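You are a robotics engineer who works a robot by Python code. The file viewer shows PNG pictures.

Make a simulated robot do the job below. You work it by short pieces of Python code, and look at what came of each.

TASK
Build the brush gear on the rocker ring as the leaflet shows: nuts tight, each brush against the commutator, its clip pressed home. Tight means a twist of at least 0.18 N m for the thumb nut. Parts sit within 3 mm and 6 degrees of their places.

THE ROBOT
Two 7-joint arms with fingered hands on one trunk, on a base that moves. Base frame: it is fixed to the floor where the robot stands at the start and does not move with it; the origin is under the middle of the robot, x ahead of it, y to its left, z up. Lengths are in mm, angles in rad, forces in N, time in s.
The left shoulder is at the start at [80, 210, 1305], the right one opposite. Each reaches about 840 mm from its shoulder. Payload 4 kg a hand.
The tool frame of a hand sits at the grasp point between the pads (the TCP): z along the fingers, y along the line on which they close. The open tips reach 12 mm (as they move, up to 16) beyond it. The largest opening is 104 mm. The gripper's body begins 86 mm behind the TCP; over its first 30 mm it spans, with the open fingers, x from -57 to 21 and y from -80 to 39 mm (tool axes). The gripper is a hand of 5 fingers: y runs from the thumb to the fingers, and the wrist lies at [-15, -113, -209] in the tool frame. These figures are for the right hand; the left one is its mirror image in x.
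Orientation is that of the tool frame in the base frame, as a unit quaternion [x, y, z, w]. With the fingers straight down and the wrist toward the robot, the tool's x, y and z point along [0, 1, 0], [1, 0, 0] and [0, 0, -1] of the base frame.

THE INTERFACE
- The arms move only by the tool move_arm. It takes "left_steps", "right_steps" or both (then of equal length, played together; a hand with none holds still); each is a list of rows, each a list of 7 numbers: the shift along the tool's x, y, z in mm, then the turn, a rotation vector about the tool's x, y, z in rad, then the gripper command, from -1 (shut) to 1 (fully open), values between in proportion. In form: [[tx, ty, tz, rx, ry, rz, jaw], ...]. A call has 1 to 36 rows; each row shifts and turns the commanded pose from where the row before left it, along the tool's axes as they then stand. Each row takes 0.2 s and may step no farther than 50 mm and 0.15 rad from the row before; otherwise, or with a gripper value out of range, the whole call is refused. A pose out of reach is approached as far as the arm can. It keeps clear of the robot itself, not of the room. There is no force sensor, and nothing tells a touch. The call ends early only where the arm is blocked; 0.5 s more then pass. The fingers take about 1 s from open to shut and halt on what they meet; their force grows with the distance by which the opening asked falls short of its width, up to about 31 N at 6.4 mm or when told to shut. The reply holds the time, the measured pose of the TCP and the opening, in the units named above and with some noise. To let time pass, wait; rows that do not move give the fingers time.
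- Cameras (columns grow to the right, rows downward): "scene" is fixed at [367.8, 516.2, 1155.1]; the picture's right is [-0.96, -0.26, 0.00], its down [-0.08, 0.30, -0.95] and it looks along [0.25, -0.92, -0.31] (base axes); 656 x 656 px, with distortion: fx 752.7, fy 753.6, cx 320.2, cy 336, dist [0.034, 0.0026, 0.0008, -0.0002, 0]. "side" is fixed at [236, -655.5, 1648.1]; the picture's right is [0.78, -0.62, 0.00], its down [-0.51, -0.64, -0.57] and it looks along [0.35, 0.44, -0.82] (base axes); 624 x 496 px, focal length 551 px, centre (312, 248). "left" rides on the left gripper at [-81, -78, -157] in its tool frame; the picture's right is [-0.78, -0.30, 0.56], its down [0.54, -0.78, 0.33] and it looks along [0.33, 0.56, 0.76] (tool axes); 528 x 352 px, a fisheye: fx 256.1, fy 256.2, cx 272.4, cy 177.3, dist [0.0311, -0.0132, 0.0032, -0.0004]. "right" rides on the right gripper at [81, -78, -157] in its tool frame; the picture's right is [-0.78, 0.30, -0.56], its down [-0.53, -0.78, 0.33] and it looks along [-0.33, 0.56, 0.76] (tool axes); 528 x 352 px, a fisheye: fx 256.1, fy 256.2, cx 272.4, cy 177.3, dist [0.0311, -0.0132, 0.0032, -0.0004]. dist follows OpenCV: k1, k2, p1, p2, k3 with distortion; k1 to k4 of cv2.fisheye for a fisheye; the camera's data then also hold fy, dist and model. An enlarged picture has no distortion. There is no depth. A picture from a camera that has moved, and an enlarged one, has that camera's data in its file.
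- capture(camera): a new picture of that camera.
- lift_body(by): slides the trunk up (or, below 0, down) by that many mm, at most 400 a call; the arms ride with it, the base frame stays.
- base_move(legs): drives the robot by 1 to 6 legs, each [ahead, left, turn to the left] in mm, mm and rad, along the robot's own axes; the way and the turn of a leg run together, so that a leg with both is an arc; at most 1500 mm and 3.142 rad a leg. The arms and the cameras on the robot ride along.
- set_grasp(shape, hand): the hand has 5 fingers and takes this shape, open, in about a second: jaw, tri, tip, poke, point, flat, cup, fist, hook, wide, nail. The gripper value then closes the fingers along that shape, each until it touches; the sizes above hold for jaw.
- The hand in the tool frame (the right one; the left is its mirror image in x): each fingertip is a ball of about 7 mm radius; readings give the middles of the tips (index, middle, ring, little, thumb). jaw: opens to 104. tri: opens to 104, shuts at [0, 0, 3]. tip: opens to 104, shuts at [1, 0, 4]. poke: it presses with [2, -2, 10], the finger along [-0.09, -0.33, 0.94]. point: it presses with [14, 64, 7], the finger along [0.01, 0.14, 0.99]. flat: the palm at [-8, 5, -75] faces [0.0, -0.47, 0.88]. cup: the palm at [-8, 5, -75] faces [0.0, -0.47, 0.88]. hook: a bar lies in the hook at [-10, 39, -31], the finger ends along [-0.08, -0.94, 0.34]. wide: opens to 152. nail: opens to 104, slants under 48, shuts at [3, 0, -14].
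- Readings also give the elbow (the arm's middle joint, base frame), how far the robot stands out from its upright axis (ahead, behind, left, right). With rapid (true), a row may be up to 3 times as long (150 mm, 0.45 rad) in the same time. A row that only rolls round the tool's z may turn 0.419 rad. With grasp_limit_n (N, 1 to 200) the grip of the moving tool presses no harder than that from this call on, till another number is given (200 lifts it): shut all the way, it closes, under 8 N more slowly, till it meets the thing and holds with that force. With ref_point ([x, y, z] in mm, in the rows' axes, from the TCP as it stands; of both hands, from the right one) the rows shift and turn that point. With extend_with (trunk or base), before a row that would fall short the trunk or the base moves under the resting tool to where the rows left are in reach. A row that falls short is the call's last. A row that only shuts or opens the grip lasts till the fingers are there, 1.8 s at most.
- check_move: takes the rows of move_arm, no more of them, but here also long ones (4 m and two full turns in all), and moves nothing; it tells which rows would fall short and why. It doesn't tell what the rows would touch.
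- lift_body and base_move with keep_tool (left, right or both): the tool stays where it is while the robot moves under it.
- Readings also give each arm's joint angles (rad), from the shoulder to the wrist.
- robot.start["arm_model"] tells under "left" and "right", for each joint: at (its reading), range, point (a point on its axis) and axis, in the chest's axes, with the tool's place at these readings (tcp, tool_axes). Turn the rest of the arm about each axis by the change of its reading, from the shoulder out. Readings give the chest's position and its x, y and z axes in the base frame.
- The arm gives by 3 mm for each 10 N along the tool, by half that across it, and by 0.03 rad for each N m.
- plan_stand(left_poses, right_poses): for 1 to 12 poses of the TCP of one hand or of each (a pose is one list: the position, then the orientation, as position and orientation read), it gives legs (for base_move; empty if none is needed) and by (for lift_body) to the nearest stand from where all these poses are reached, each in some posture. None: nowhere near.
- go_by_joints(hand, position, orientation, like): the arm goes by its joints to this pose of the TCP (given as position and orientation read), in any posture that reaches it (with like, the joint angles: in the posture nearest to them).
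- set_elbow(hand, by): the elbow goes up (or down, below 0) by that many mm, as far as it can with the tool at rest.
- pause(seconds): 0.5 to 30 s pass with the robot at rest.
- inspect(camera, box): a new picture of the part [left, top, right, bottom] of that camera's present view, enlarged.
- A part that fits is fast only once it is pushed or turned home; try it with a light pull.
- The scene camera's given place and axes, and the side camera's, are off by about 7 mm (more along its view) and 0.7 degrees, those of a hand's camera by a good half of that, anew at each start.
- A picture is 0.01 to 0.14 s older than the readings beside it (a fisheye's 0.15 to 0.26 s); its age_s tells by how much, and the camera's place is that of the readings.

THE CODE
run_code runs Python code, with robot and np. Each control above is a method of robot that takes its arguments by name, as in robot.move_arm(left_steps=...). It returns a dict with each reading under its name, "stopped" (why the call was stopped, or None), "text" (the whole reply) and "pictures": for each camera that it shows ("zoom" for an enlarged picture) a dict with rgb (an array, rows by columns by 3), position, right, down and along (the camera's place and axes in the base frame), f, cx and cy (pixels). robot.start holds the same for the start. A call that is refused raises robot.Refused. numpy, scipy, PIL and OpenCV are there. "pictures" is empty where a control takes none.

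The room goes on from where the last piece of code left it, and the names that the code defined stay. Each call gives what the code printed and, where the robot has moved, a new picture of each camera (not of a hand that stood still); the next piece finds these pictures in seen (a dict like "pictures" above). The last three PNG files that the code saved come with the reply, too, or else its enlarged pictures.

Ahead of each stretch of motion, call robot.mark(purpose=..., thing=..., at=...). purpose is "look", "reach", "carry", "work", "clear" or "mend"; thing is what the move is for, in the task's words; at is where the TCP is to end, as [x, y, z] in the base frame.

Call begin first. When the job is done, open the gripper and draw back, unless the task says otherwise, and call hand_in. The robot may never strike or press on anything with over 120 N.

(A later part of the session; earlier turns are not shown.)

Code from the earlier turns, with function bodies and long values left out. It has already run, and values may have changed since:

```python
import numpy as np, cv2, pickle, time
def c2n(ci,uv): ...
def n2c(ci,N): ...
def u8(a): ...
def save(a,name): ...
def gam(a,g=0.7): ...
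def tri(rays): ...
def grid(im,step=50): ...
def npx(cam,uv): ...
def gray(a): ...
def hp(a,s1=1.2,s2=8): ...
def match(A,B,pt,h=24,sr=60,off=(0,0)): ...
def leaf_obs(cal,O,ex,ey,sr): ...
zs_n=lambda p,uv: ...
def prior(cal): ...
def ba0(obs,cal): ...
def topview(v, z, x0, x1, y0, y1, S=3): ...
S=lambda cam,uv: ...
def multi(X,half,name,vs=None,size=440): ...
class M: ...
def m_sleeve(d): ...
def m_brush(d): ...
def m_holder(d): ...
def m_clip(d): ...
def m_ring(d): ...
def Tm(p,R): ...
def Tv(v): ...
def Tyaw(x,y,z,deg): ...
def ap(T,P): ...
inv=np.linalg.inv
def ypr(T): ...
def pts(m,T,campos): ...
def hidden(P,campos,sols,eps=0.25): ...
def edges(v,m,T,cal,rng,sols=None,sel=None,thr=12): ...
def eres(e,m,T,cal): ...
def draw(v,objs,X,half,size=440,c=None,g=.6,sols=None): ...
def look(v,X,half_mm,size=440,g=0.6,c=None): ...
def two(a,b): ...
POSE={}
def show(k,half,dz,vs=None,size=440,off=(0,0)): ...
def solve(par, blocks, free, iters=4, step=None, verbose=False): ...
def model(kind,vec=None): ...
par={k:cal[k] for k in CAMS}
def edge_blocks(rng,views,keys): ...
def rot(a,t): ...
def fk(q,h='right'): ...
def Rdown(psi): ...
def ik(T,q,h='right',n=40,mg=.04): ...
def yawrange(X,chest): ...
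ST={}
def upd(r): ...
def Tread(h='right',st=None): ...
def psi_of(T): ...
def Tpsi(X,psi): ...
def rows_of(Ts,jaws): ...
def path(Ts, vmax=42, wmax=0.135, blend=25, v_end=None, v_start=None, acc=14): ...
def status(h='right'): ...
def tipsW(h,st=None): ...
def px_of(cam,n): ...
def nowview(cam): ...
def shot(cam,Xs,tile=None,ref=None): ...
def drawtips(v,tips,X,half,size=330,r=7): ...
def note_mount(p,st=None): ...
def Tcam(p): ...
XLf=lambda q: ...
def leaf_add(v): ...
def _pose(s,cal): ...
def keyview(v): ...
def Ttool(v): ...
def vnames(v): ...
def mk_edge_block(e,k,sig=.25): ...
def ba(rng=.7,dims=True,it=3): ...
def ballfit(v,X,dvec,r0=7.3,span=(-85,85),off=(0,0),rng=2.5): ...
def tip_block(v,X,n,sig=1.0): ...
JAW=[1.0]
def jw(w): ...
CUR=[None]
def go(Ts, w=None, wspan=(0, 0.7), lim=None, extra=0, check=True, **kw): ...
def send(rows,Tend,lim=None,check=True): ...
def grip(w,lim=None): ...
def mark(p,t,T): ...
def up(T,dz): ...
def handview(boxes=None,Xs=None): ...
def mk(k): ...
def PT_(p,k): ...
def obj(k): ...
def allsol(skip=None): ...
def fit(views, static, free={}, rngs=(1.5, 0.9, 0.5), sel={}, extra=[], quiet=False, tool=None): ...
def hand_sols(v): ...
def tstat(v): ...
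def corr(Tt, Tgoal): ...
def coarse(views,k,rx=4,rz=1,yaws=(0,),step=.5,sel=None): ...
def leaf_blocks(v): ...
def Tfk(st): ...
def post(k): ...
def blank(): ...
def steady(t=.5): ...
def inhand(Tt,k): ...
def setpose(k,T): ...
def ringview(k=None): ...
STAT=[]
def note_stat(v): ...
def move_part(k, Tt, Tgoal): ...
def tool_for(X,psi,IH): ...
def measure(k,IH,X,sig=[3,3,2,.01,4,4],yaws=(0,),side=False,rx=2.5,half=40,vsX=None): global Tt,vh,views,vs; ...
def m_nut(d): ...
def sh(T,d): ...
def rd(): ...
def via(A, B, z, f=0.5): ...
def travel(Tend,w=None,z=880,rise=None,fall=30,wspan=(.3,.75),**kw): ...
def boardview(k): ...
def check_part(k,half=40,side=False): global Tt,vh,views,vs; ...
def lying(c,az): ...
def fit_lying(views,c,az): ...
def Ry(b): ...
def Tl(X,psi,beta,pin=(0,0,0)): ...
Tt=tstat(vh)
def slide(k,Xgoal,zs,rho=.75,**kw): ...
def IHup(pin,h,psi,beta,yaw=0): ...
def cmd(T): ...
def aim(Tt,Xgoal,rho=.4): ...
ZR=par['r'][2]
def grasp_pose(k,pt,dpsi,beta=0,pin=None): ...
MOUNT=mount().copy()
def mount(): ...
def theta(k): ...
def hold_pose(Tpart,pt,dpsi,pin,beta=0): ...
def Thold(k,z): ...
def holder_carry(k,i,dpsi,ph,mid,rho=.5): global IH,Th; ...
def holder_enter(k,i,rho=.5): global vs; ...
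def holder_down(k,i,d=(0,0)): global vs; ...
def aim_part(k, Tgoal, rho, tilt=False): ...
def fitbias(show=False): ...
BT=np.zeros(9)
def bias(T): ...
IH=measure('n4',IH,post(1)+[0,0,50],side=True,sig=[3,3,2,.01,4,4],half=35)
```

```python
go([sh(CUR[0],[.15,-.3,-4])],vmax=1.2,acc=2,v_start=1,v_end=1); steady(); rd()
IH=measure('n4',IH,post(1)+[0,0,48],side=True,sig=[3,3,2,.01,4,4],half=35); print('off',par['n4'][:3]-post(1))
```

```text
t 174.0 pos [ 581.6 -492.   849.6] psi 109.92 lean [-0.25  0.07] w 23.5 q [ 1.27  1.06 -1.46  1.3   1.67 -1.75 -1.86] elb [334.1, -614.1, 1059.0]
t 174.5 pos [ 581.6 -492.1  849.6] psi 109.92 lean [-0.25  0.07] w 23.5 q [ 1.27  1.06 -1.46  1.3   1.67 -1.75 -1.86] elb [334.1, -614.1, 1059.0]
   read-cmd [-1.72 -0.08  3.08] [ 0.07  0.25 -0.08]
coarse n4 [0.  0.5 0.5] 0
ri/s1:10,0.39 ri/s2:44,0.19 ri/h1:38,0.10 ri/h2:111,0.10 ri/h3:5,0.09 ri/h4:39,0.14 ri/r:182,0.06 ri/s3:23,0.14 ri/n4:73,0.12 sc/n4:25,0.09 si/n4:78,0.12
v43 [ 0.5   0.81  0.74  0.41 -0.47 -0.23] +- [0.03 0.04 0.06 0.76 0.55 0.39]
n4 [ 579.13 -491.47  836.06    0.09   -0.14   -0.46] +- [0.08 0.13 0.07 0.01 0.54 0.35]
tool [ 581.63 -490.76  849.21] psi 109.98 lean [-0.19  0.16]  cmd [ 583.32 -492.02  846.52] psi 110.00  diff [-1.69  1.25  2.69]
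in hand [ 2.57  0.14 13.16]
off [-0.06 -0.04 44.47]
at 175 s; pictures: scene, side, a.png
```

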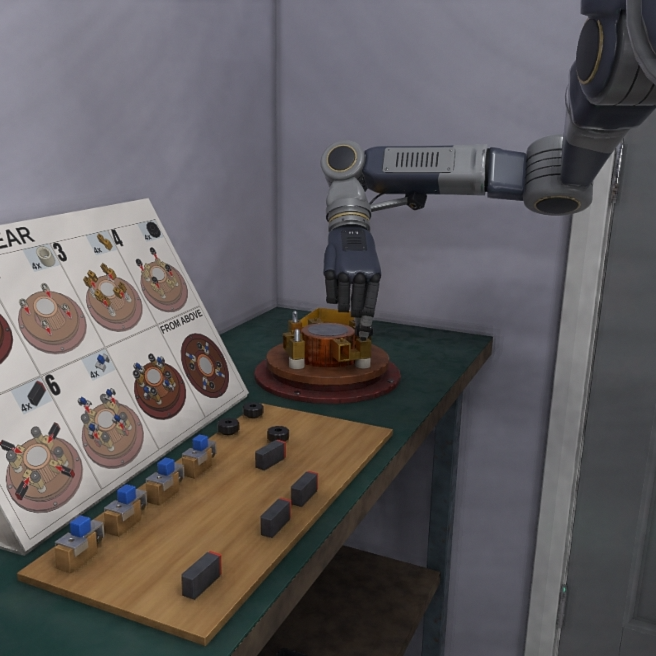

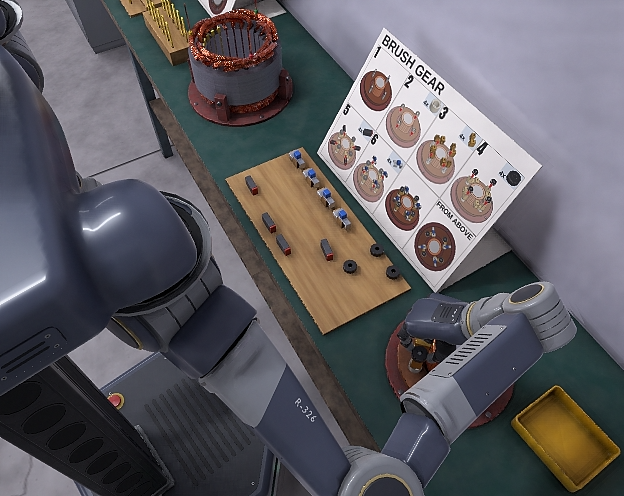

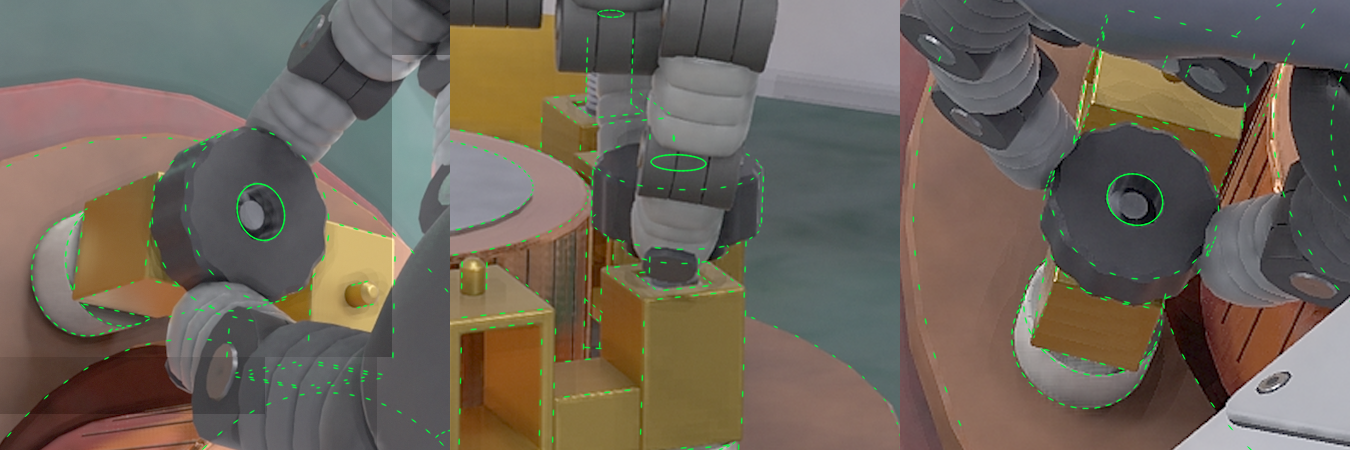

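```python
STAT.pop()
for tot,step,tz in((200,.3,0),(200,.3,.05),(240,.3,0),(280,.3,0)):
    n=int(np.ceil(np.radians(tot)/step)); rows=[[0,0,tz,0,0,np.radians(tot)/n,-1]]*n
    try: print(tot,tz,robot.check_move(right_steps=rows,ref_point=[2.55,.1,0])['text'][:400])
    except Exception as e: print(tot,tz,'ERR',e)
```

```text
200 0 every row is in reach
right fingertips at the last pose, as now bent (base frame): [[577.0, -508.0, 843.0], [569.0, -488.0, 906.0], [552.0, -486.0, 913.0], [540.0, -485.0, 918.0], [577.0, -473.0, 845.0]]
200 0.05 every row is in reach
right fingertips at the last pose, as now bent (base frame): [[577.0, -508.0, 841.0], [569.0, -488.0, 904.0], [552.0, -486.0, 911.0], [540.0, -485.0, 917.0], [577.0, -473.0, 843.0]]
240 0 every row is in reach
right fingertips at the last pose, as now bent (base frame): [[566.0, -503.0, 843.0], [573.0, -482.0, 906.0], [562.0, -470.0, 913.0], [553.0, -462.0, 918.0], [589.0, -476.0, 845.0]]
280 0 every row is in reach
right fingertips at the last pose, as now bent (base frame): [[562.0, -492.0, 843.0], [581.0, -481.0, 906.0], [580.0, -464.0, 913.0], [579.0, -452.0, 918.0], [597.0, -486.0, 845.0]]
at 175 s; pictures: scene, side
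```

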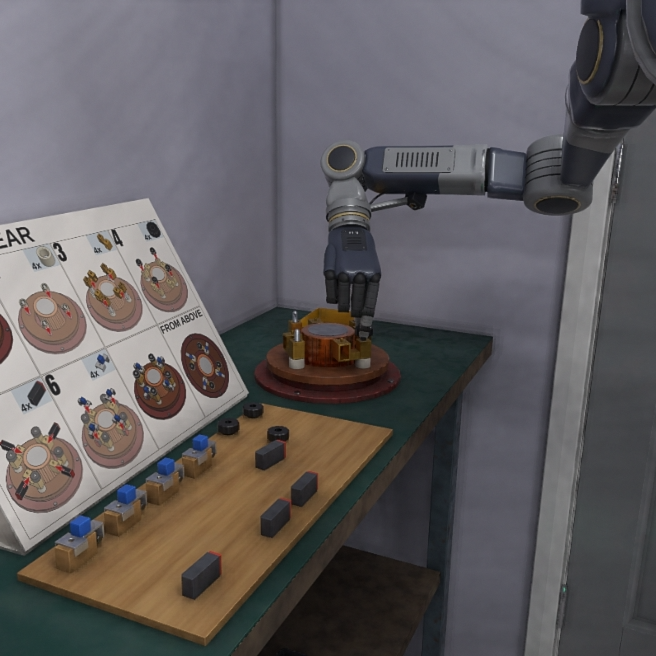

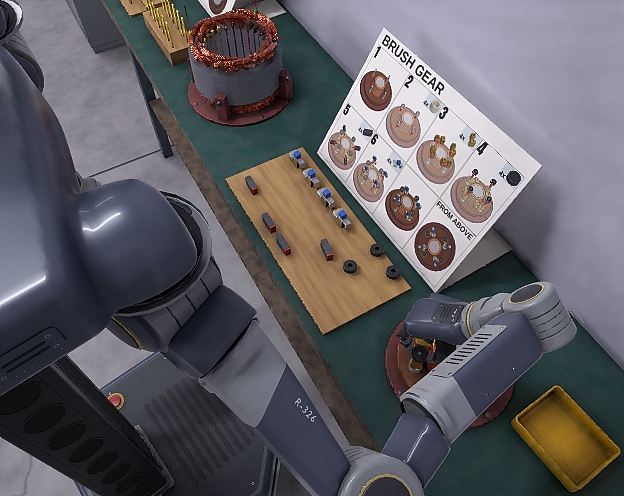

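```python
def roll(deg,ref,dz=0,step=.2,lim=None,jaw=None,ramp=2):
    # deg>0: clockwise from above, about the point ref of the tool; dz>0: down
    tot=np.radians(abs(deg)); w=[]
    n=max(2,int(np.ceil(tot/step))+ramp-1); w=np.minimum(1,np.minimum(np.arange(1,n+1),np.arange(n,0,-1))/ramp)*1.0
    w=w/w.sum(); j=JAW[0] if jaw is None else jaw
    rows=[[0,0,float(dz*a),0,0,float(np.sign(deg)*tot*a),j] for a in w]
    ref=[float(ref[0]),float(ref[1]),0.]
    t=robot.check_move(right_steps=rows,ref_point=ref)['text']
    if not t.startswith('every row is in reach'): print(t); raise RuntimeError('reach')
    r=upd(robot.move_arm(right_steps=rows,ref_point=ref,**({} if lim is None else dict(grasp_limit_n=lim)))); JAW[0]=j
    CUR[0]=CUR[0]@Tm(np.array(ref)+[0,0,dz],rot([0,0,1],np.radians(deg)))@Tm(-np.array(ref),np.eye(3))
    status(); rd()
    if r.get('stopped'): raise RuntimeError('stopped')
    return r
mark('work','thumb nut',CUR[0])
roll(95,[2.55,.1],dz=0); steady()
IH=measure('n4',IH,post(1)+[0,0,48],side=False,sig=[3,3,2,.01,4,4],half=35); print('off',par['n4'][:3]-post(1)); STAT.pop(); print(ST['right_fingertips'])
```

```text
t 177.1 pos [ 580.1 -494.7  848. ] psi 14.70 lean [0.12 0.34] w 23.5 q [ 1.86  1.09 -1.87  1.95  1.08 -0.85 -0.1 ] elb [177.4, -605.7, 1071.4]
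   read-cmd [-1.36  0.58  1.48] [ 0.34 -0.12 -0.3 ]
t 177.6 pos [ 580.1 -494.7  848. ] psi 14.86 lean [-0.02  0.16] w 23.5 q [ 1.86  1.09 -1.87  1.95  1.08 -0.85 -0.1 ] elb [177.4, -605.7, 1071.4]
coarse n4 [-0.5  1.   0.5] 0
ri/s2:42,0.13 ri/s4:44,0.10 ri/n1:83,0.07 ri/n2:81,0.03 ri/n3:83,0.08 ri/h1:69,0.09 ri/h4:83,0.14 ri/b4:63,0.11 ri/c4:26,0.09 ri/r:107,0.09 ri/n4:78,0.09 sc/n4:85,0.07
v44 [ 0.52 -0.8  -0.45 -0.62  1.65 -1.47] +- [0.06 0.04 0.09 0.35 0.48 0.26]
n4 [ 579.02 -491.35  835.74  -95.15    0.26   -0.63] +- [0.08 0.09 0.04 0.01 0.33 0.34]
tool [ 579.66 -494.4   848.61] psi 14.74 lean [-0.06  0.26]  cmd [ 581.46 -495.28  846.52] psi 15.00  diff [-1.79  0.88  2.09]
in hand [ 3.05  0.15 12.89]
off [-0.16  0.08 44.15]
[[0.4, 17.5, 4.4], [-8.3, -3.6, -59.0], [-25.6, -4.4, -66.4], [-36.3, -5.3, -71.0], [-0.1, -18.2, 2.9]]
at 178 s; pictures: scene, right, side, a.png
```

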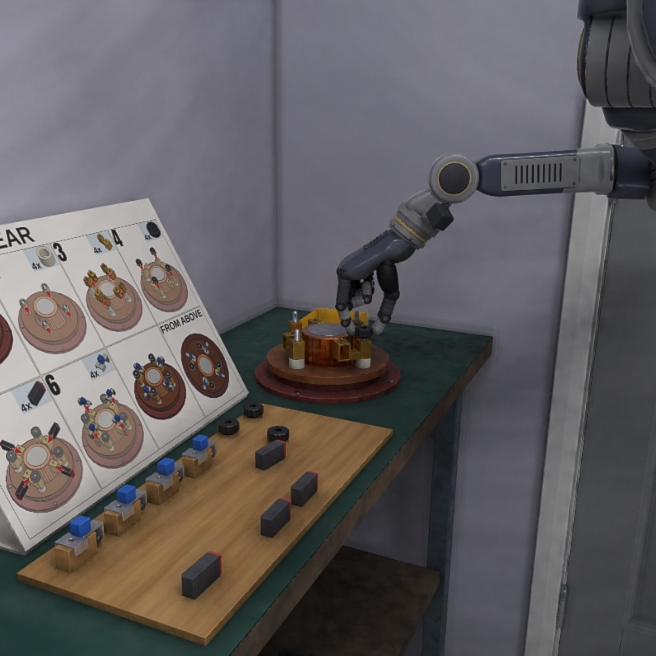

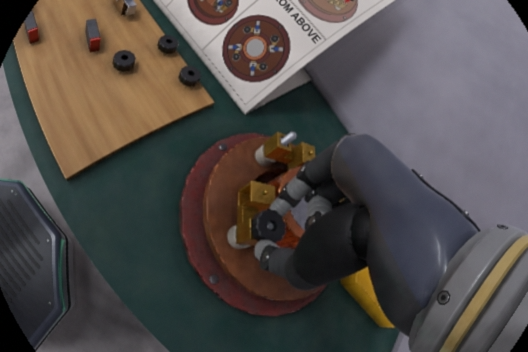

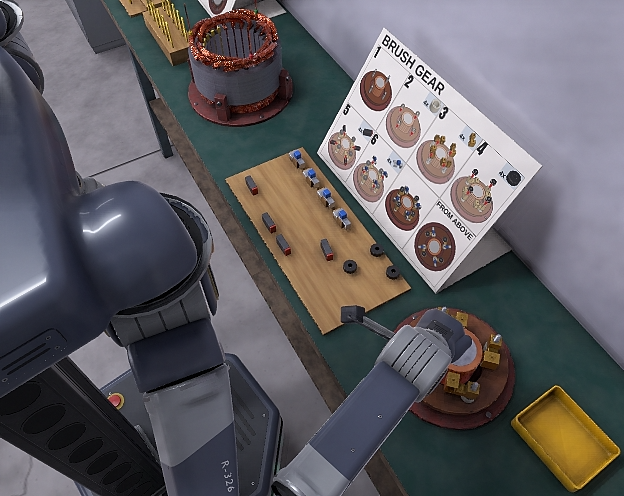

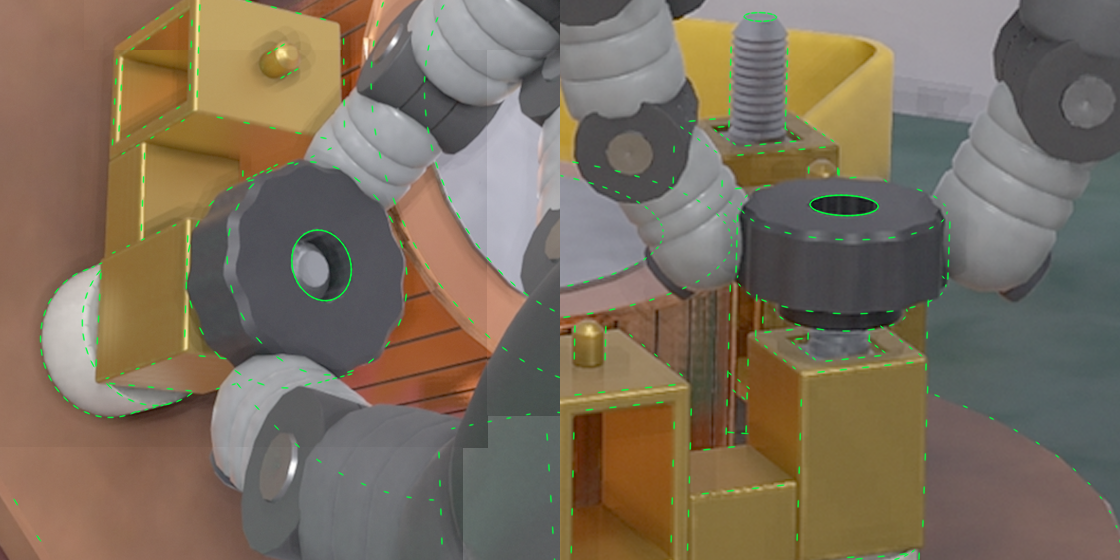

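```python
def canroll(deg,ref):
    n=int(np.ceil(abs(deg)/12)); return robot.check_move(right_steps=[[0,0,0,0,0,np.radians(deg)/n,JAW[0]]]*n,ref_point=[float(ref[0]),float(ref[1]),0.])['text'][:260]
for d in(185,205,225): print(d,canroll(d,[2.8,.1]))
roll(165,[2.8,.1],dz=0,step=.22); steady()
IH=measure('n4',IH,post(1)+[0,0,48],side=False,sig=[3,3,2,.01,4,4],half=35); print('off',par['n4'][:3]-post(1)); STAT.pop(); print(ST['right_fingertips'])
```

```text
185 every row is in reach
right fingertips at the last pose, as now bent (base frame): [[562.0, -491.0, 843.0], [580.0, -480.0, 906.0], [579.0, -463.0, 913.0], [578.0, -451.0, 918.0], [597.0, -485.0, 845.0]]
205 every row is in reach
right fingertips at the last pose, as now bent (base frame): [[563.0, -485.0, 843.0], [584.0, -481.0, 906.0], [588.0, -465.0, 913.0], [592.0, -453.0, 918.0], [597.0, -492.0, 845.0]]
225 every row is in reach
right fingertips at the last pose, as now bent (base frame): [[566.0, -480.0, 843.0], [587.0, -484.0, 906.0], [597.0, -469.0, 913.0], [604.0, -460.0, 918.0], [596.0, -498.0, 845.0]]
t 182.0 pos [ 578.1 -487.   848.7] psi -150.26 lean [0.06 0.1 ] w 22.6 q [-0.52  0.74  1.09  1.46 -1.3  -2.01  1.8 ] elb [436.8, -248.2, 976.0]
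   read-cmd [-1.41  3.08  2.18] [ 0.1  -0.06 -0.26]
t 182.5 pos [ 577.9 -486.9  848.6] psi -150.26 lean [ 0. -0.] w 22.7 q [-0.52  0.73  1.09  1.45 -1.3  -2.01  1.8 ] elb [436.8, -248.2, 976.0]
coarse n4 [ 1. -2.  0.] 0
ri/s1:32,0.22 ri/s2:23,0.35 ri/s4:20,0.08 ri/h1:123,0.14 ri/h2:100,0.12 ri/h3:118,0.17 ri/h4:69,0.13 ri/r:323,0.10 ri/s3:36,0.09 ri/n4:79,0.11 sc/n4:72,0.08
v45 [-0.72 -0.51  0.05 -1.09 -2.26  0.67] +- [0.02 0.02 0.05 0.54 0.56 0.25]
n4 [ 579.5  -491.5   835.01  100.03   -0.81   -0.75] +- [0.1  0.1  0.03 0.01 0.38 0.39]
tool [ 577.09 -486.92  848.05] psi -150.08 lean [ 0.09 -0.04]  cmd [ 579.51 -490.08  846.52] psi -150.00  diff [-2.42  3.16  1.52]
in hand [ 5.15  0.21 13.04]
off [ 0.31 -0.07 43.43]
[[1.0, 17.5, 3.4], [-8.3, -3.6, -59.0], [-25.6, -4.4, -66.4], [-36.3, -5.3, -71.0], [2.2, -17.8, 2.3]]
at 183 s; pictures: scene, right, side, a.png
```

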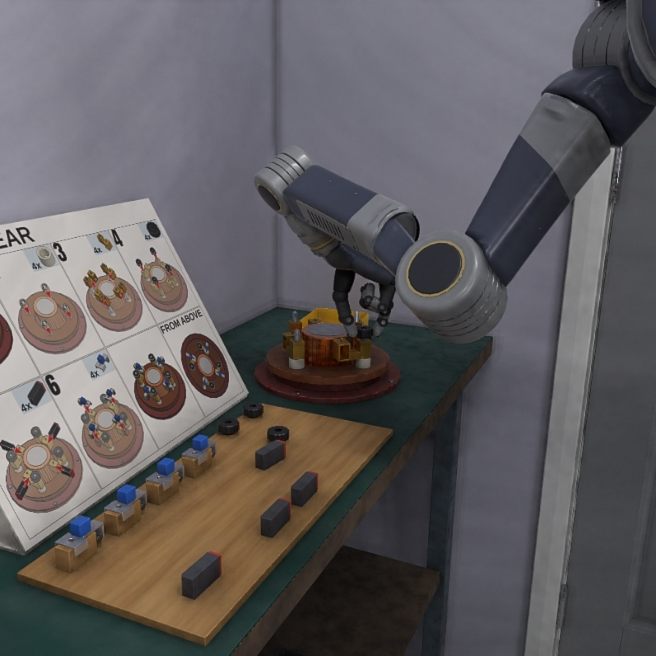

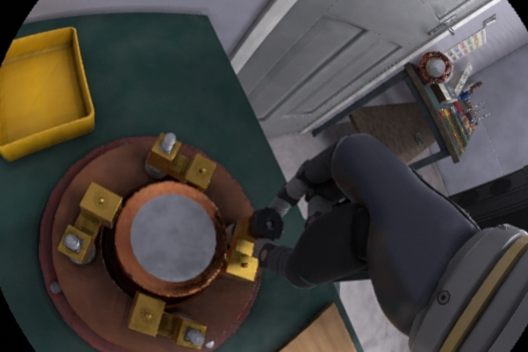

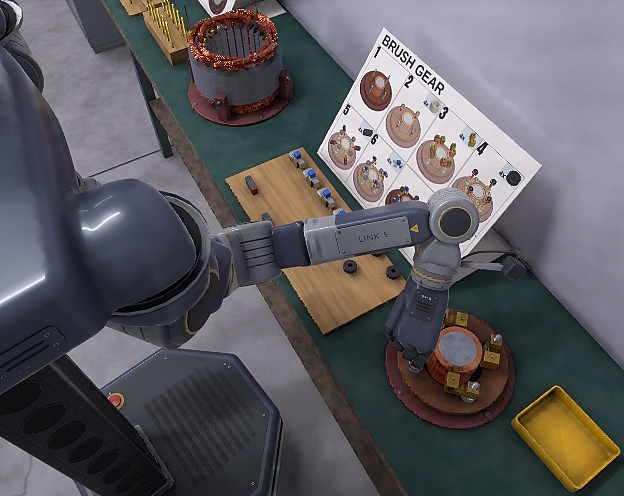

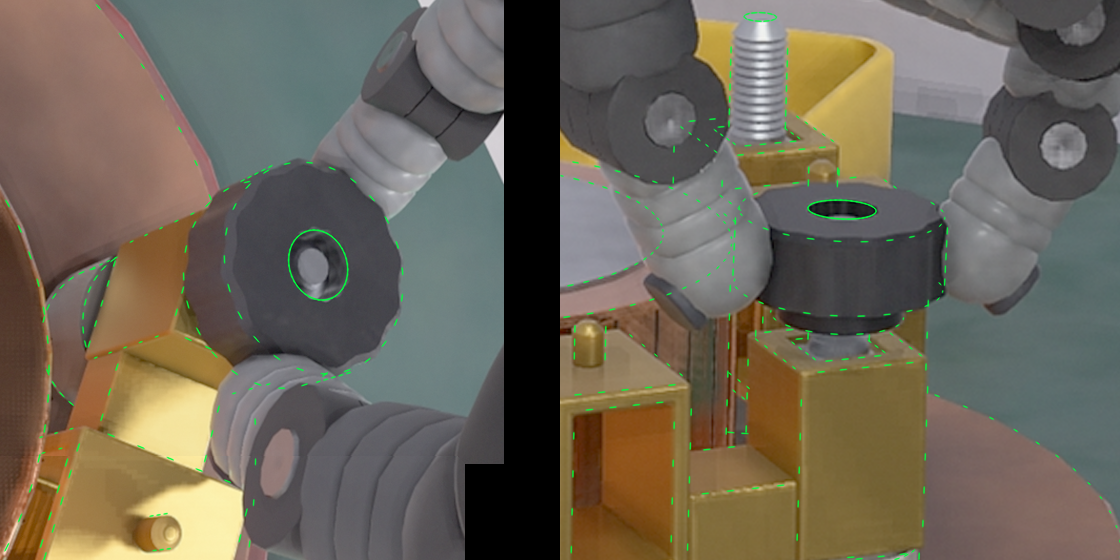

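```python
PC=np.array([.8,-.6,3.9])
BS=np.array([-1.7,1.35,.3])
def nutpose(i,znut,psi,h=10): return sh(Tl(post(i)+[0,0,znut+h],psi,0,PC),-BS)
def windback(i,znut,psi,w=38,step=.3,zmin=58.5):
    a=psi_of(CUR[0]); 
    while a>psi: a-=360
    tot=np.radians(psi-a); Tend=nutpose(i,znut,psi); zhi=max(ZR+zmin,Tend[2,3])
    for stp in(step,.146):
        n=int(np.ceil(tot/stp))+1; wt=np.minimum(1,np.minimum(np.arange(1,n+1),np.arange(n,0,-1))/2); s=np.cumsum(wt)/wt.sum()
        T0_=nutpose(i,znut,a); T0_[2,3]=zhi
        P=[CUR[0],T0_]
        for j,f in enumerate(s):
            T=nutpose(i,znut,a+(psi-a)*f); T[2,3]=zhi; P.append(T)
        P.append(Tend)
        try: return send(rows_of(P,[jw(w)]*len(P)),Tend)
        except robot.Refused as e: print('refused',e)
grip(38)
windback(1,43.4,130); rd()
vs=shot('scene',[post(1)+[0,0,50]]); vh=handview()
save(np.hstack([draw(v,[obj(j) for j in POSE],post(1)+[0,0,50],35,500) for v in(vh,vs)]),'a.png')
```

```text
t 184.8 pos [ 576.9 -488.9  847.5] psi -150.26 lean [ 0. -0.] w 38.2 q [-0.52  0.74  1.09  1.45 -1.3  -2.01  1.8 ] elb [436.0, -244.7, 977.1]
tips [[-0.4, 25.9, 3.8], [-7.8, -4.1, -47.4], [-24.7, -6.8, -55.3], [-36.2, -8.9, -62.0], [-0.6, -27.5, 2.6]]
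t 191.9 pos [ 580.5 -491.4  849.2] psi 129.77 lean [-0.48  0.31] w 38.3 q [ 1.13  0.99 -1.3   1.23  1.48 -1.99 -2.13] elb [367.2, -590.2, 1036.5]
   read-cmd [-0.61  0.41  0.61] [ 0.31  0.48 -0.23]
at 192 s; pictures: scene, right, side, a.png
```

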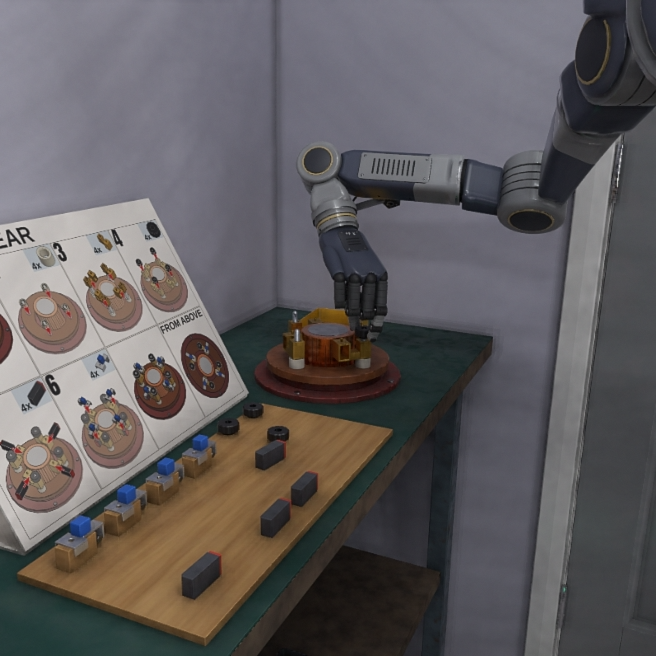

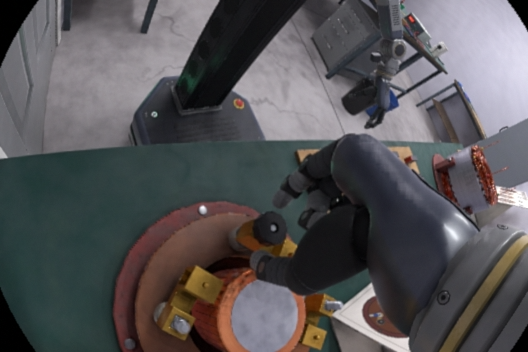

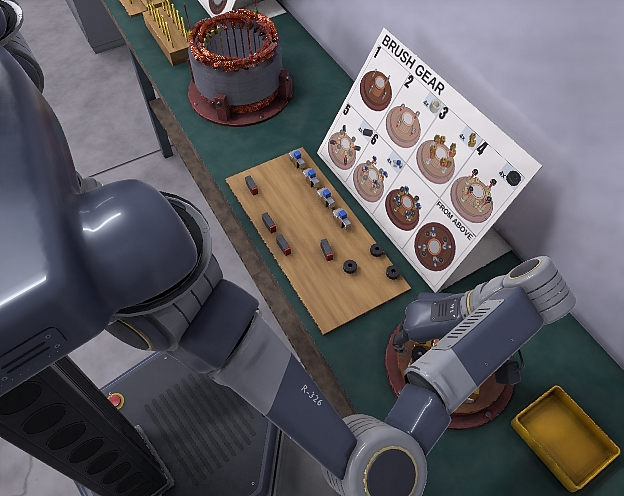

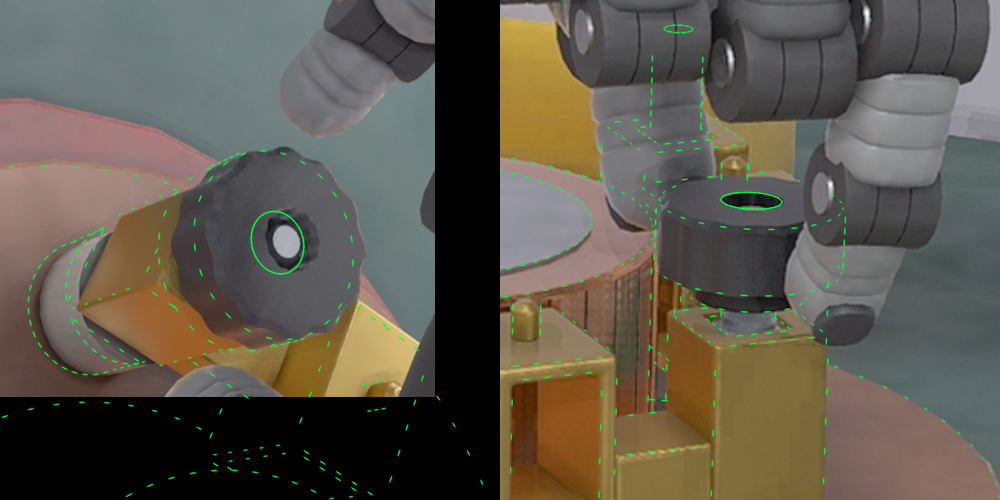

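```python
def nutz(k,i,zguess,save_=True):
    global vs
    vs=shot('scene',[post(i)+[0,0,50]]); par[k][:]=[*(post(i)+[0,0,zguess]),0,0,0]
    hv=type('H',(),{})()
    hs=[(sh(CUR[0],BS),hand_sols(FakeV())[0][1])]
    m,T=obj(k); best=None
    for rng in(1.2,.7,.4):
        e=edges(vs,m,PT_(par,k),par,rng,allsol(k)+hs,sel=(m.tag!='boss'))
        p0=par[k].copy(); solve(par,[(lambda p:eres(e,m,PT_(p,k),p)/.2,[k],1.),(lambda p:(p[k]-np.r_[post(i)[:2],p0[2],0,0,0])/[.2,.1,5,.01,.3,.3],[k],None)],[k],3)
    print('nut z %.2f'%(par[k][2]-ZR),len(e['idx']),par[k][:2]-post(i)[:2])
    if save_: save(draw(vs,[obj(k)],post(i)+[0,0,46],30,500),'a.png')
    return par[k][2]-ZR
class FakeV:
    cam='right'
    def __init__(s): s.st=dict(ST); T=sh(CUR[0],BS)@MOUNT; s.p0=T[:3,3]; s.R0=T[:3,:3].T
def stroke(deg=280,lim=12,pitch=1.35,step=.26):
    grip(0,lim); roll(deg,[.8,-.9],dz=pitch*deg/360,step=step); print(ST['right_fingertips'][0],ST['right_fingertips'][4])
stroke(); z=nutz('n4',1,42.4)
```

```text
t 193.4 pos [ 580.1 -490.9  849.2] psi 129.88 lean [-0.48  0.31] w 21.9 q [ 1.13  0.99 -1.3   1.23  1.48 -1.99 -2.13] elb [367.2, -590.2, 1036.5]
tips [[1.1, 16.7, 4.6], [-7.9, -3.5, -52.7], [-25.4, -6.7, -59.3], [-36.2, -7.9, -66.4], [0.7, -19.9, 2.0]]
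t 199.0 pos [ 577.5 -489.9  847.5] psi -150.67 lean [-0.45  0.13] w 20.7 q [-0.51  0.74  1.08  1.44 -1.3  -2.02  1.8 ] elb [441.7, -246.8, 977.2]
   read-cmd [-2.4   2.87 -0.04] [ 0.13  0.45 -0.67]
[1.2, 17.9, 4.2] [0.8, -18.7, 1.9]
nut z 42.52 66 [-0.02 -0.  ]
at 199 s; pictures: scene, right, side, a.png
```

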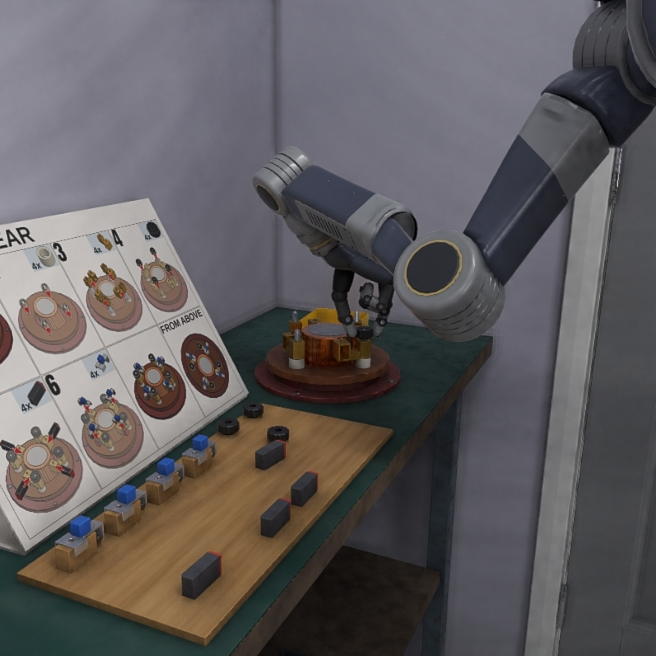

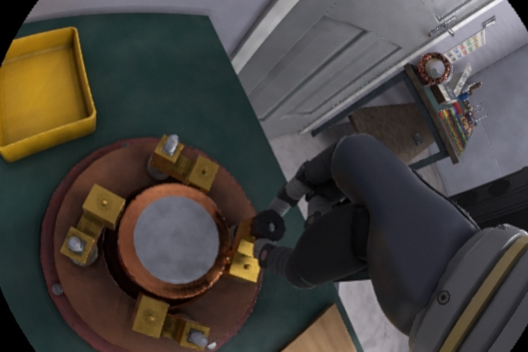

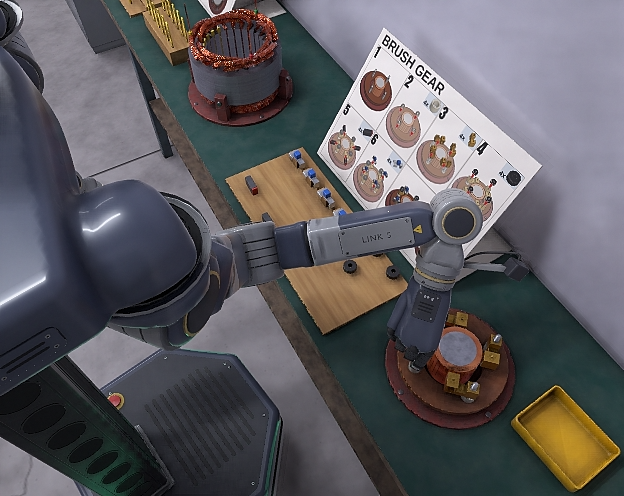

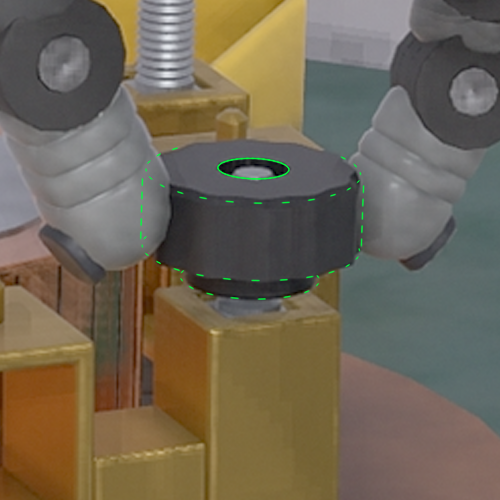

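```python
for s_ in range(2):
    grip(38); windback(1,z,130); stroke(pitch=1.25); z2=nutz('n4',1,z-.97); assert z-z2>.6; z=z2
```

```text
t 201.3 pos [ 577.4 -491.3  847.5] psi -150.26 lean [-0.24  0.27] w 38.6 q [-0.5   0.74  1.09  1.44 -1.3  -2.01  1.79] elb [439.4, -246.2, 978.5]
tips [[0.0, 26.4, 4.1], [-9.3, -4.2, -48.1], [-25.4, -6.9, -55.1], [-37.0, -7.4, -61.8], [0.3, -27.6, 3.1]]
t 207.4 pos [ 577.5 -493.   846.2] psi 129.88 lean [0.11 0.04] w 40.4 q [ 1.14  0.99 -1.3   1.24  1.47 -1.99 -2.13] elb [363.6, -589.3, 1036.0]
t 209.1 pos [ 579.7 -493.1  846.9] psi 129.62 lean [-0.04  0.11] w 21.3 q [ 1.14  0.98 -1.3   1.25  1.47 -1.99 -2.13] elb [363.5, -588.6, 1037.5]
tips [[-0.2, 17.4, 3.7], [-8.8, -3.8, -52.1], [-25.4, -7.6, -59.8], [-35.9, -7.6, -66.1], [-0.3, -17.7, 2.4]]
t 214.6 pos [ 578.2 -491.7  844.9] psi -150.26 lean [-0.35  0.07] w 22.8 q [-0.5   0.73  1.08  1.44 -1.29 -2.01  1.8 ] elb [435.4, -247.4, 975.0]
   read-cmd [-1.7   1.07 -1.84] [ 0.07  0.35 -0.26]
[-0.3, 16.7, 3.7] [1.4, -18.7, 2.5]
nut z 41.55 65 [ 0.01 -0.  ]
t 216.1 pos [ 578.1 -491.9  844.5] psi -150.16 lean [-0.24  0.27] w 38.4 q [-0.5   0.73  1.08  1.44 -1.28 -2.01  1.8 ] elb [434.8, -247.2, 975.9]
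tips [[-0.5, 25.9, 5.0], [-8.5, -4.1, -47.6], [-25.0, -6.1, -57.0], [-36.8, -7.0, -63.7], [0.6, -26.6, 2.9]]
t 222.9 pos [ 579.2 -489.3  845.1] psi 129.73 lean [-0.32 -0.12] w 38.5 q [ 1.13  0.98 -1.3   1.24  1.47 -1.99 -2.12] elb [365.9, -587.9, 1033.7]
t 224.4 pos [ 579.5 -489.3  844.9] psi 129.73 lean [-0.32 -0.12] w 24.0 q [ 1.13  0.98 -1.3   1.24  1.47 -1.99 -2.12] elb [365.9, -587.9, 1033.7]
tips [[0.3, 17.9, 4.3], [-7.8, -4.1, -51.6], [-25.6, -8.4, -59.8], [-35.7, -8.0, -66.6], [-0.4, -20.2, 2.9]]
t 230.1 pos [ 578.7 -490.7  845.7] psi -150.41 lean [-0.35  0.07] w 22.7 q [-0.5   0.73  1.08  1.43 -1.29 -2.01  1.81] elb [434.7, -248.9, 977.6]
   read-cmd [-1.2   2.07 -0.07] [ 0.07  0.36 -0.41]
[-0.4, 18.3, 4.7] [0.7, -18.7, 3.2]
nut z 40.60 65 [-0.03 -0.  ]
at 230 s; pictures: scene, right, side, a.png
```

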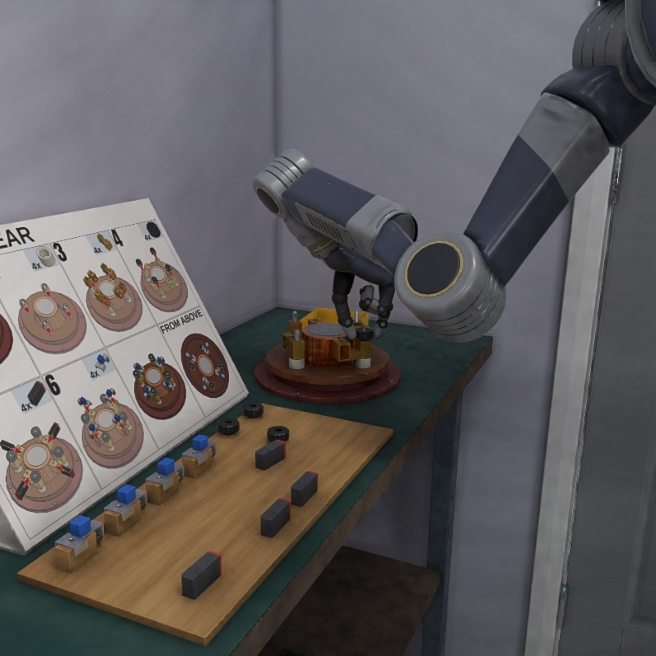

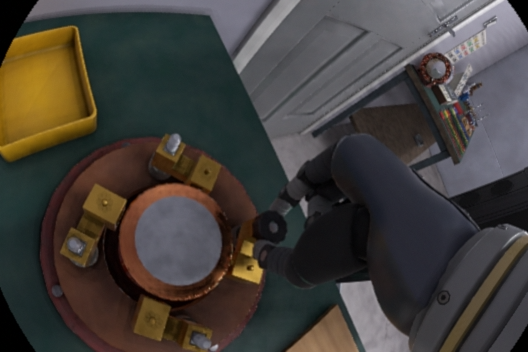

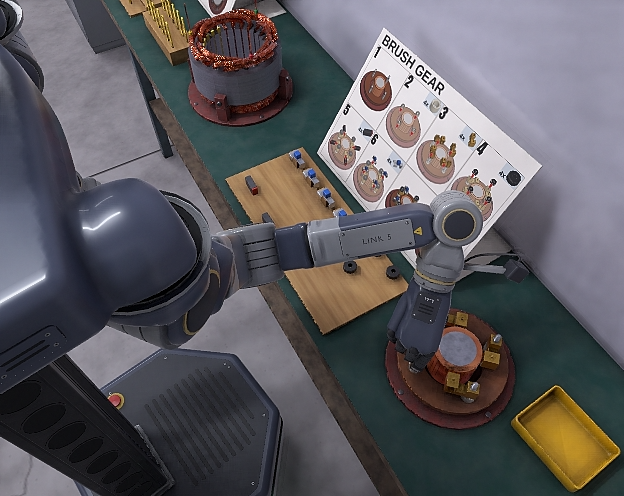

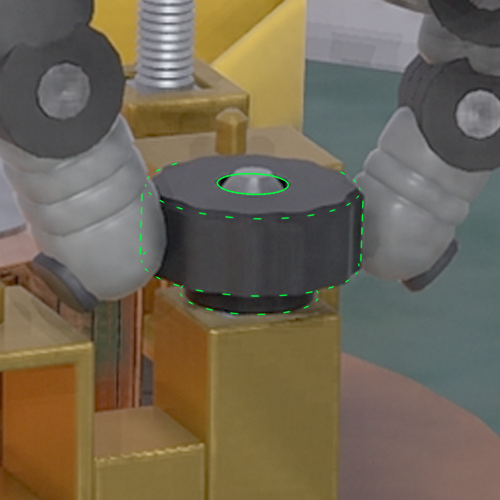

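```python
grip(38); windback(1,z+.5,130); stroke(pitch=1.25); z=nutz('n4',1,z-.97)
```

```text
t 231.7 pos [ 578.6 -490.9  845.5] psi -150.26 lean [-0.4   0.23] w 37.9 q [-0.5   0.73  1.08  1.43 -1.28 -2.01  1.81] elb [434.7, -248.9, 977.6]
tips [[-0.1, 26.2, 4.3], [-7.5, -3.2, -47.2], [-25.7, -7.3, -56.0], [-35.2, -7.8, -62.6], [-0.6, -26.3, 3.2]]
t 237.7 pos [ 579.2 -489.4  845.9] psi 129.88 lean [-0.32 -0.12] w 38.2 q [ 1.13  0.98 -1.3   1.25  1.46 -1.99 -2.12] elb [363.9, -587.0, 1033.6]
t 239.2 pos [ 578.8 -489.1  844. ] psi 129.62 lean [-0.32 -0.12] w 21.2 q [ 1.13  0.98 -1.3   1.24  1.46 -1.99 -2.12] elb [365.5, -588.0, 1033.6]
tips [[0.1, 16.0, 4.2], [-8.2, -2.6, -53.2], [-25.0, -6.5, -59.7], [-36.0, -6.2, -66.2], [-0.1, -21.2, 2.4]]
t 244.8 pos [ 578.  -491.2  843.2] psi -150.67 lean [-0.4   0.23] w 20.4 q [-0.5   0.73  1.08  1.43 -1.29 -2.01  1.81] elb [435.1, -248.7, 974.2]
   read-cmd [-1.9   1.57 -2.12] [ 0.23  0.4  -0.67]
[0.1, 16.0, 4.2] [1.0, -19.0, 3.2]
nut z 39.62 60 [0.09 0.  ]
at 245 s; pictures: scene, side, a.png
```

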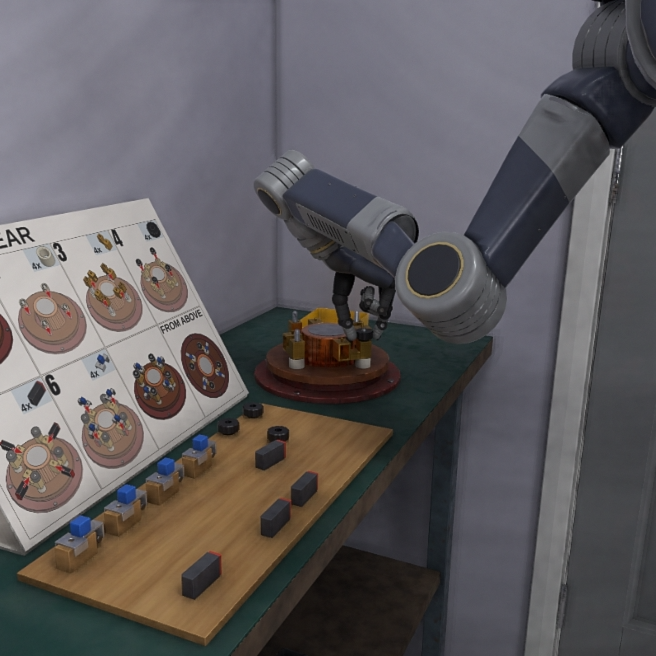

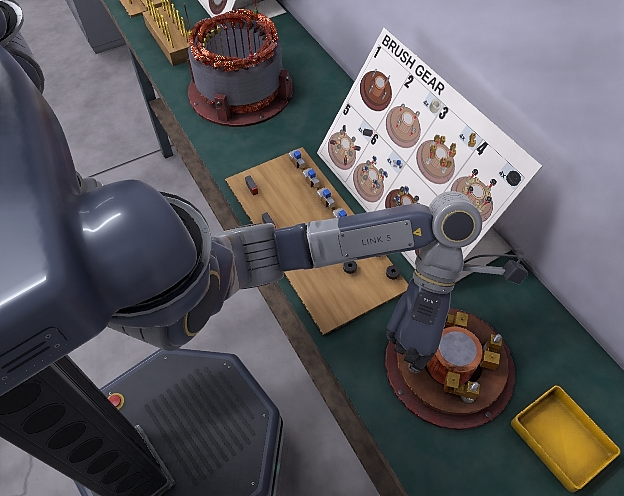

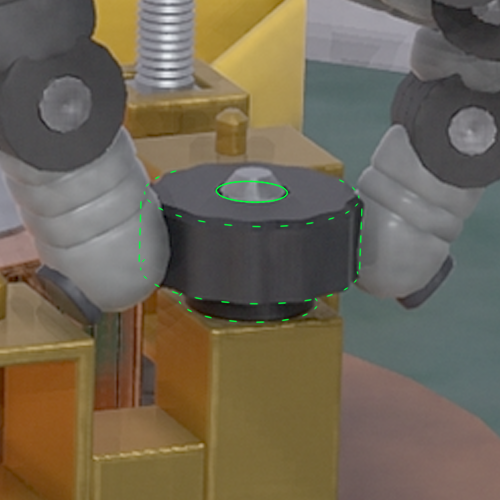

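```python
def lobes(v,k):
    # phase of the 12 lobes about the nut's axis (deg, world), from the top rim
    T=PT_(par,k); c=ap(T,[0,0,13.2]); an=np.radians(np.arange(0,360,2.)); rr=np.arange(11.0,14.2,.04)
    P=c+np.stack([np.cos(an)[:,None]*rr,np.sin(an)[:,None]*rr,np.zeros((len(an),len(rr)))],-1)
    im=gray(gam(v.sample(v.proj(P,par)),.5)); cp=v.pose(par)[0]
    ok=~hidden(P[:,50],cp,hand_sols(vh))
    im=im-cv2.GaussianBlur(np.vstack([im,im,im]),(0,0),sigmaX=.1,sigmaY=7)[len(an):2*len(an)]
    C=(im[ok]*np.exp(-12j*an[ok])[:,None]).mean(0); return C,rr
def topim(v,k,S=14,half=20):
    c=ap(PT_(par,k),[0,0,13.6]); g=np.arange(-half,half,1/S); yy,xx=np.meshgrid(c[1]-g,c[0]-g)
    return gam(v.sample(v.proj(np.stack([xx,yy,np.full_like(xx,c[2])],-1),par)),.5)
def nutlook(k,i,zg):
    global vh,Tt
    steady(); z=nutz(k,i,zg,False); vh=ringview(k); fit([vh],[j for j in POSE if j!=k],{},rngs=(2.5,1.2,.6),quiet=True); fit([vh],list(POSE),{},rngs=(.5,),quiet=True); Tt=tstat(vh)
    t=np.array(ST['right_fingertips']); print('tips',t[0],t[4],'nut in hand',ap(inv(Tt),par[k][:3]))
    return z
grip(38); windback(1,z+.3,120); grip(0,25)
z=nutlook('n4',1,z); ims=[topim(vh,'n4')]
roll(75,[.8,-.9],dz=.25,step=.15)
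z=nutlook('n4',1,z-.2); ims.append(topim(vh,'n4'))
save(np.hstack(ims),'a.png')
```

```text
t 246.2 pos [ 576.  -493.1  844.5] psi -150.77 lean [-0.04  0.16] w 38.4 q [-0.5   0.73  1.08  1.44 -1.28 -2.01  1.81] elb [436.5, -248.5, 974.4]
tips [[-0.5, 26.8, 4.1], [-9.8, -3.9, -47.9], [-25.3, -8.8, -56.6], [-36.4, -9.3, -63.6], [-0.7, -27.2, 2.7]]
t 252.6 pos [ 578.4 -488.9  842.9] psi 119.32 lean [-0.22 -0.06] w 38.7 q [ 1.17  0.9  -1.2   1.27  1.4  -1.98 -2.  ] elb [348.9, -576.0, 1015.3]
t 254.1 pos [ 578.9 -489.   842.6] psi 119.18 lean [-0.36  0.02] w 17.0 q [ 1.17  0.9  -1.2   1.27  1.4  -1.98 -2.  ] elb [348.9, -576.0, 1015.3]
tips [[0.5, 14.9, 4.3], [-8.8, -2.8, -52.8], [-25.3, -7.0, -60.1], [-36.9, -8.6, -66.4], [0.4, -19.6, 2.8]]
t 254.6 pos [ 578.9 -489.   842.6] psi 119.18 lean [-0.36  0.02] w 17.0 q [ 1.17  0.9  -1.2   1.27  1.4  -1.98 -2.  ] elb [348.9, -576.0, 1015.3]
nut z 39.63 32 [-0.09 -0.  ]
tool [ 579.3  -490.09  842.79] psi 119.42 lean [-0.22  0.05]  cmd [ 581.28 -491.86  845.11] psi 120.00  diff [-1.98  1.77 -2.31]
tips [ 0.5 14.9  4.3] [  0.4 -19.6   2.8] nut in hand [ 0.8  -1.1  11.57]
t 257.0 pos [ 579.5 -491.3  841.8] psi 44.72 lean [-0.17  0.19] w 16.5 q [ 1.65  0.49 -1.16  1.73  1.06 -1.6  -1.04] elb [244.1, -490.2, 937.7]
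   read-cmd [-2.74  1.67 -3.06] [ 0.19  0.17 -0.28]
t 257.5 pos [ 579.6 -491.5  841.9] psi 44.72 lean [-0.17  0.19] w 16.5 q [ 1.65  0.49 -1.16  1.73  1.06 -1.6  -1.04] elb [250.0, -488.2, 937.7]
nut z 39.54 59 [-0.  0.]
tool [ 579.99 -490.91  842.67] psi 44.79 lean [-0.25  0.26]  cmd [ 582.24 -492.97  844.86] psi 45.00  diff [-2.24  2.06 -2.18]
tips [ 0.5 14.9  4.3] [ -2.  -19.    2.5] nut in hand [ 0.13 -0.94 11.54]
at 258 s; pictures: scene, right, side, a.png
```

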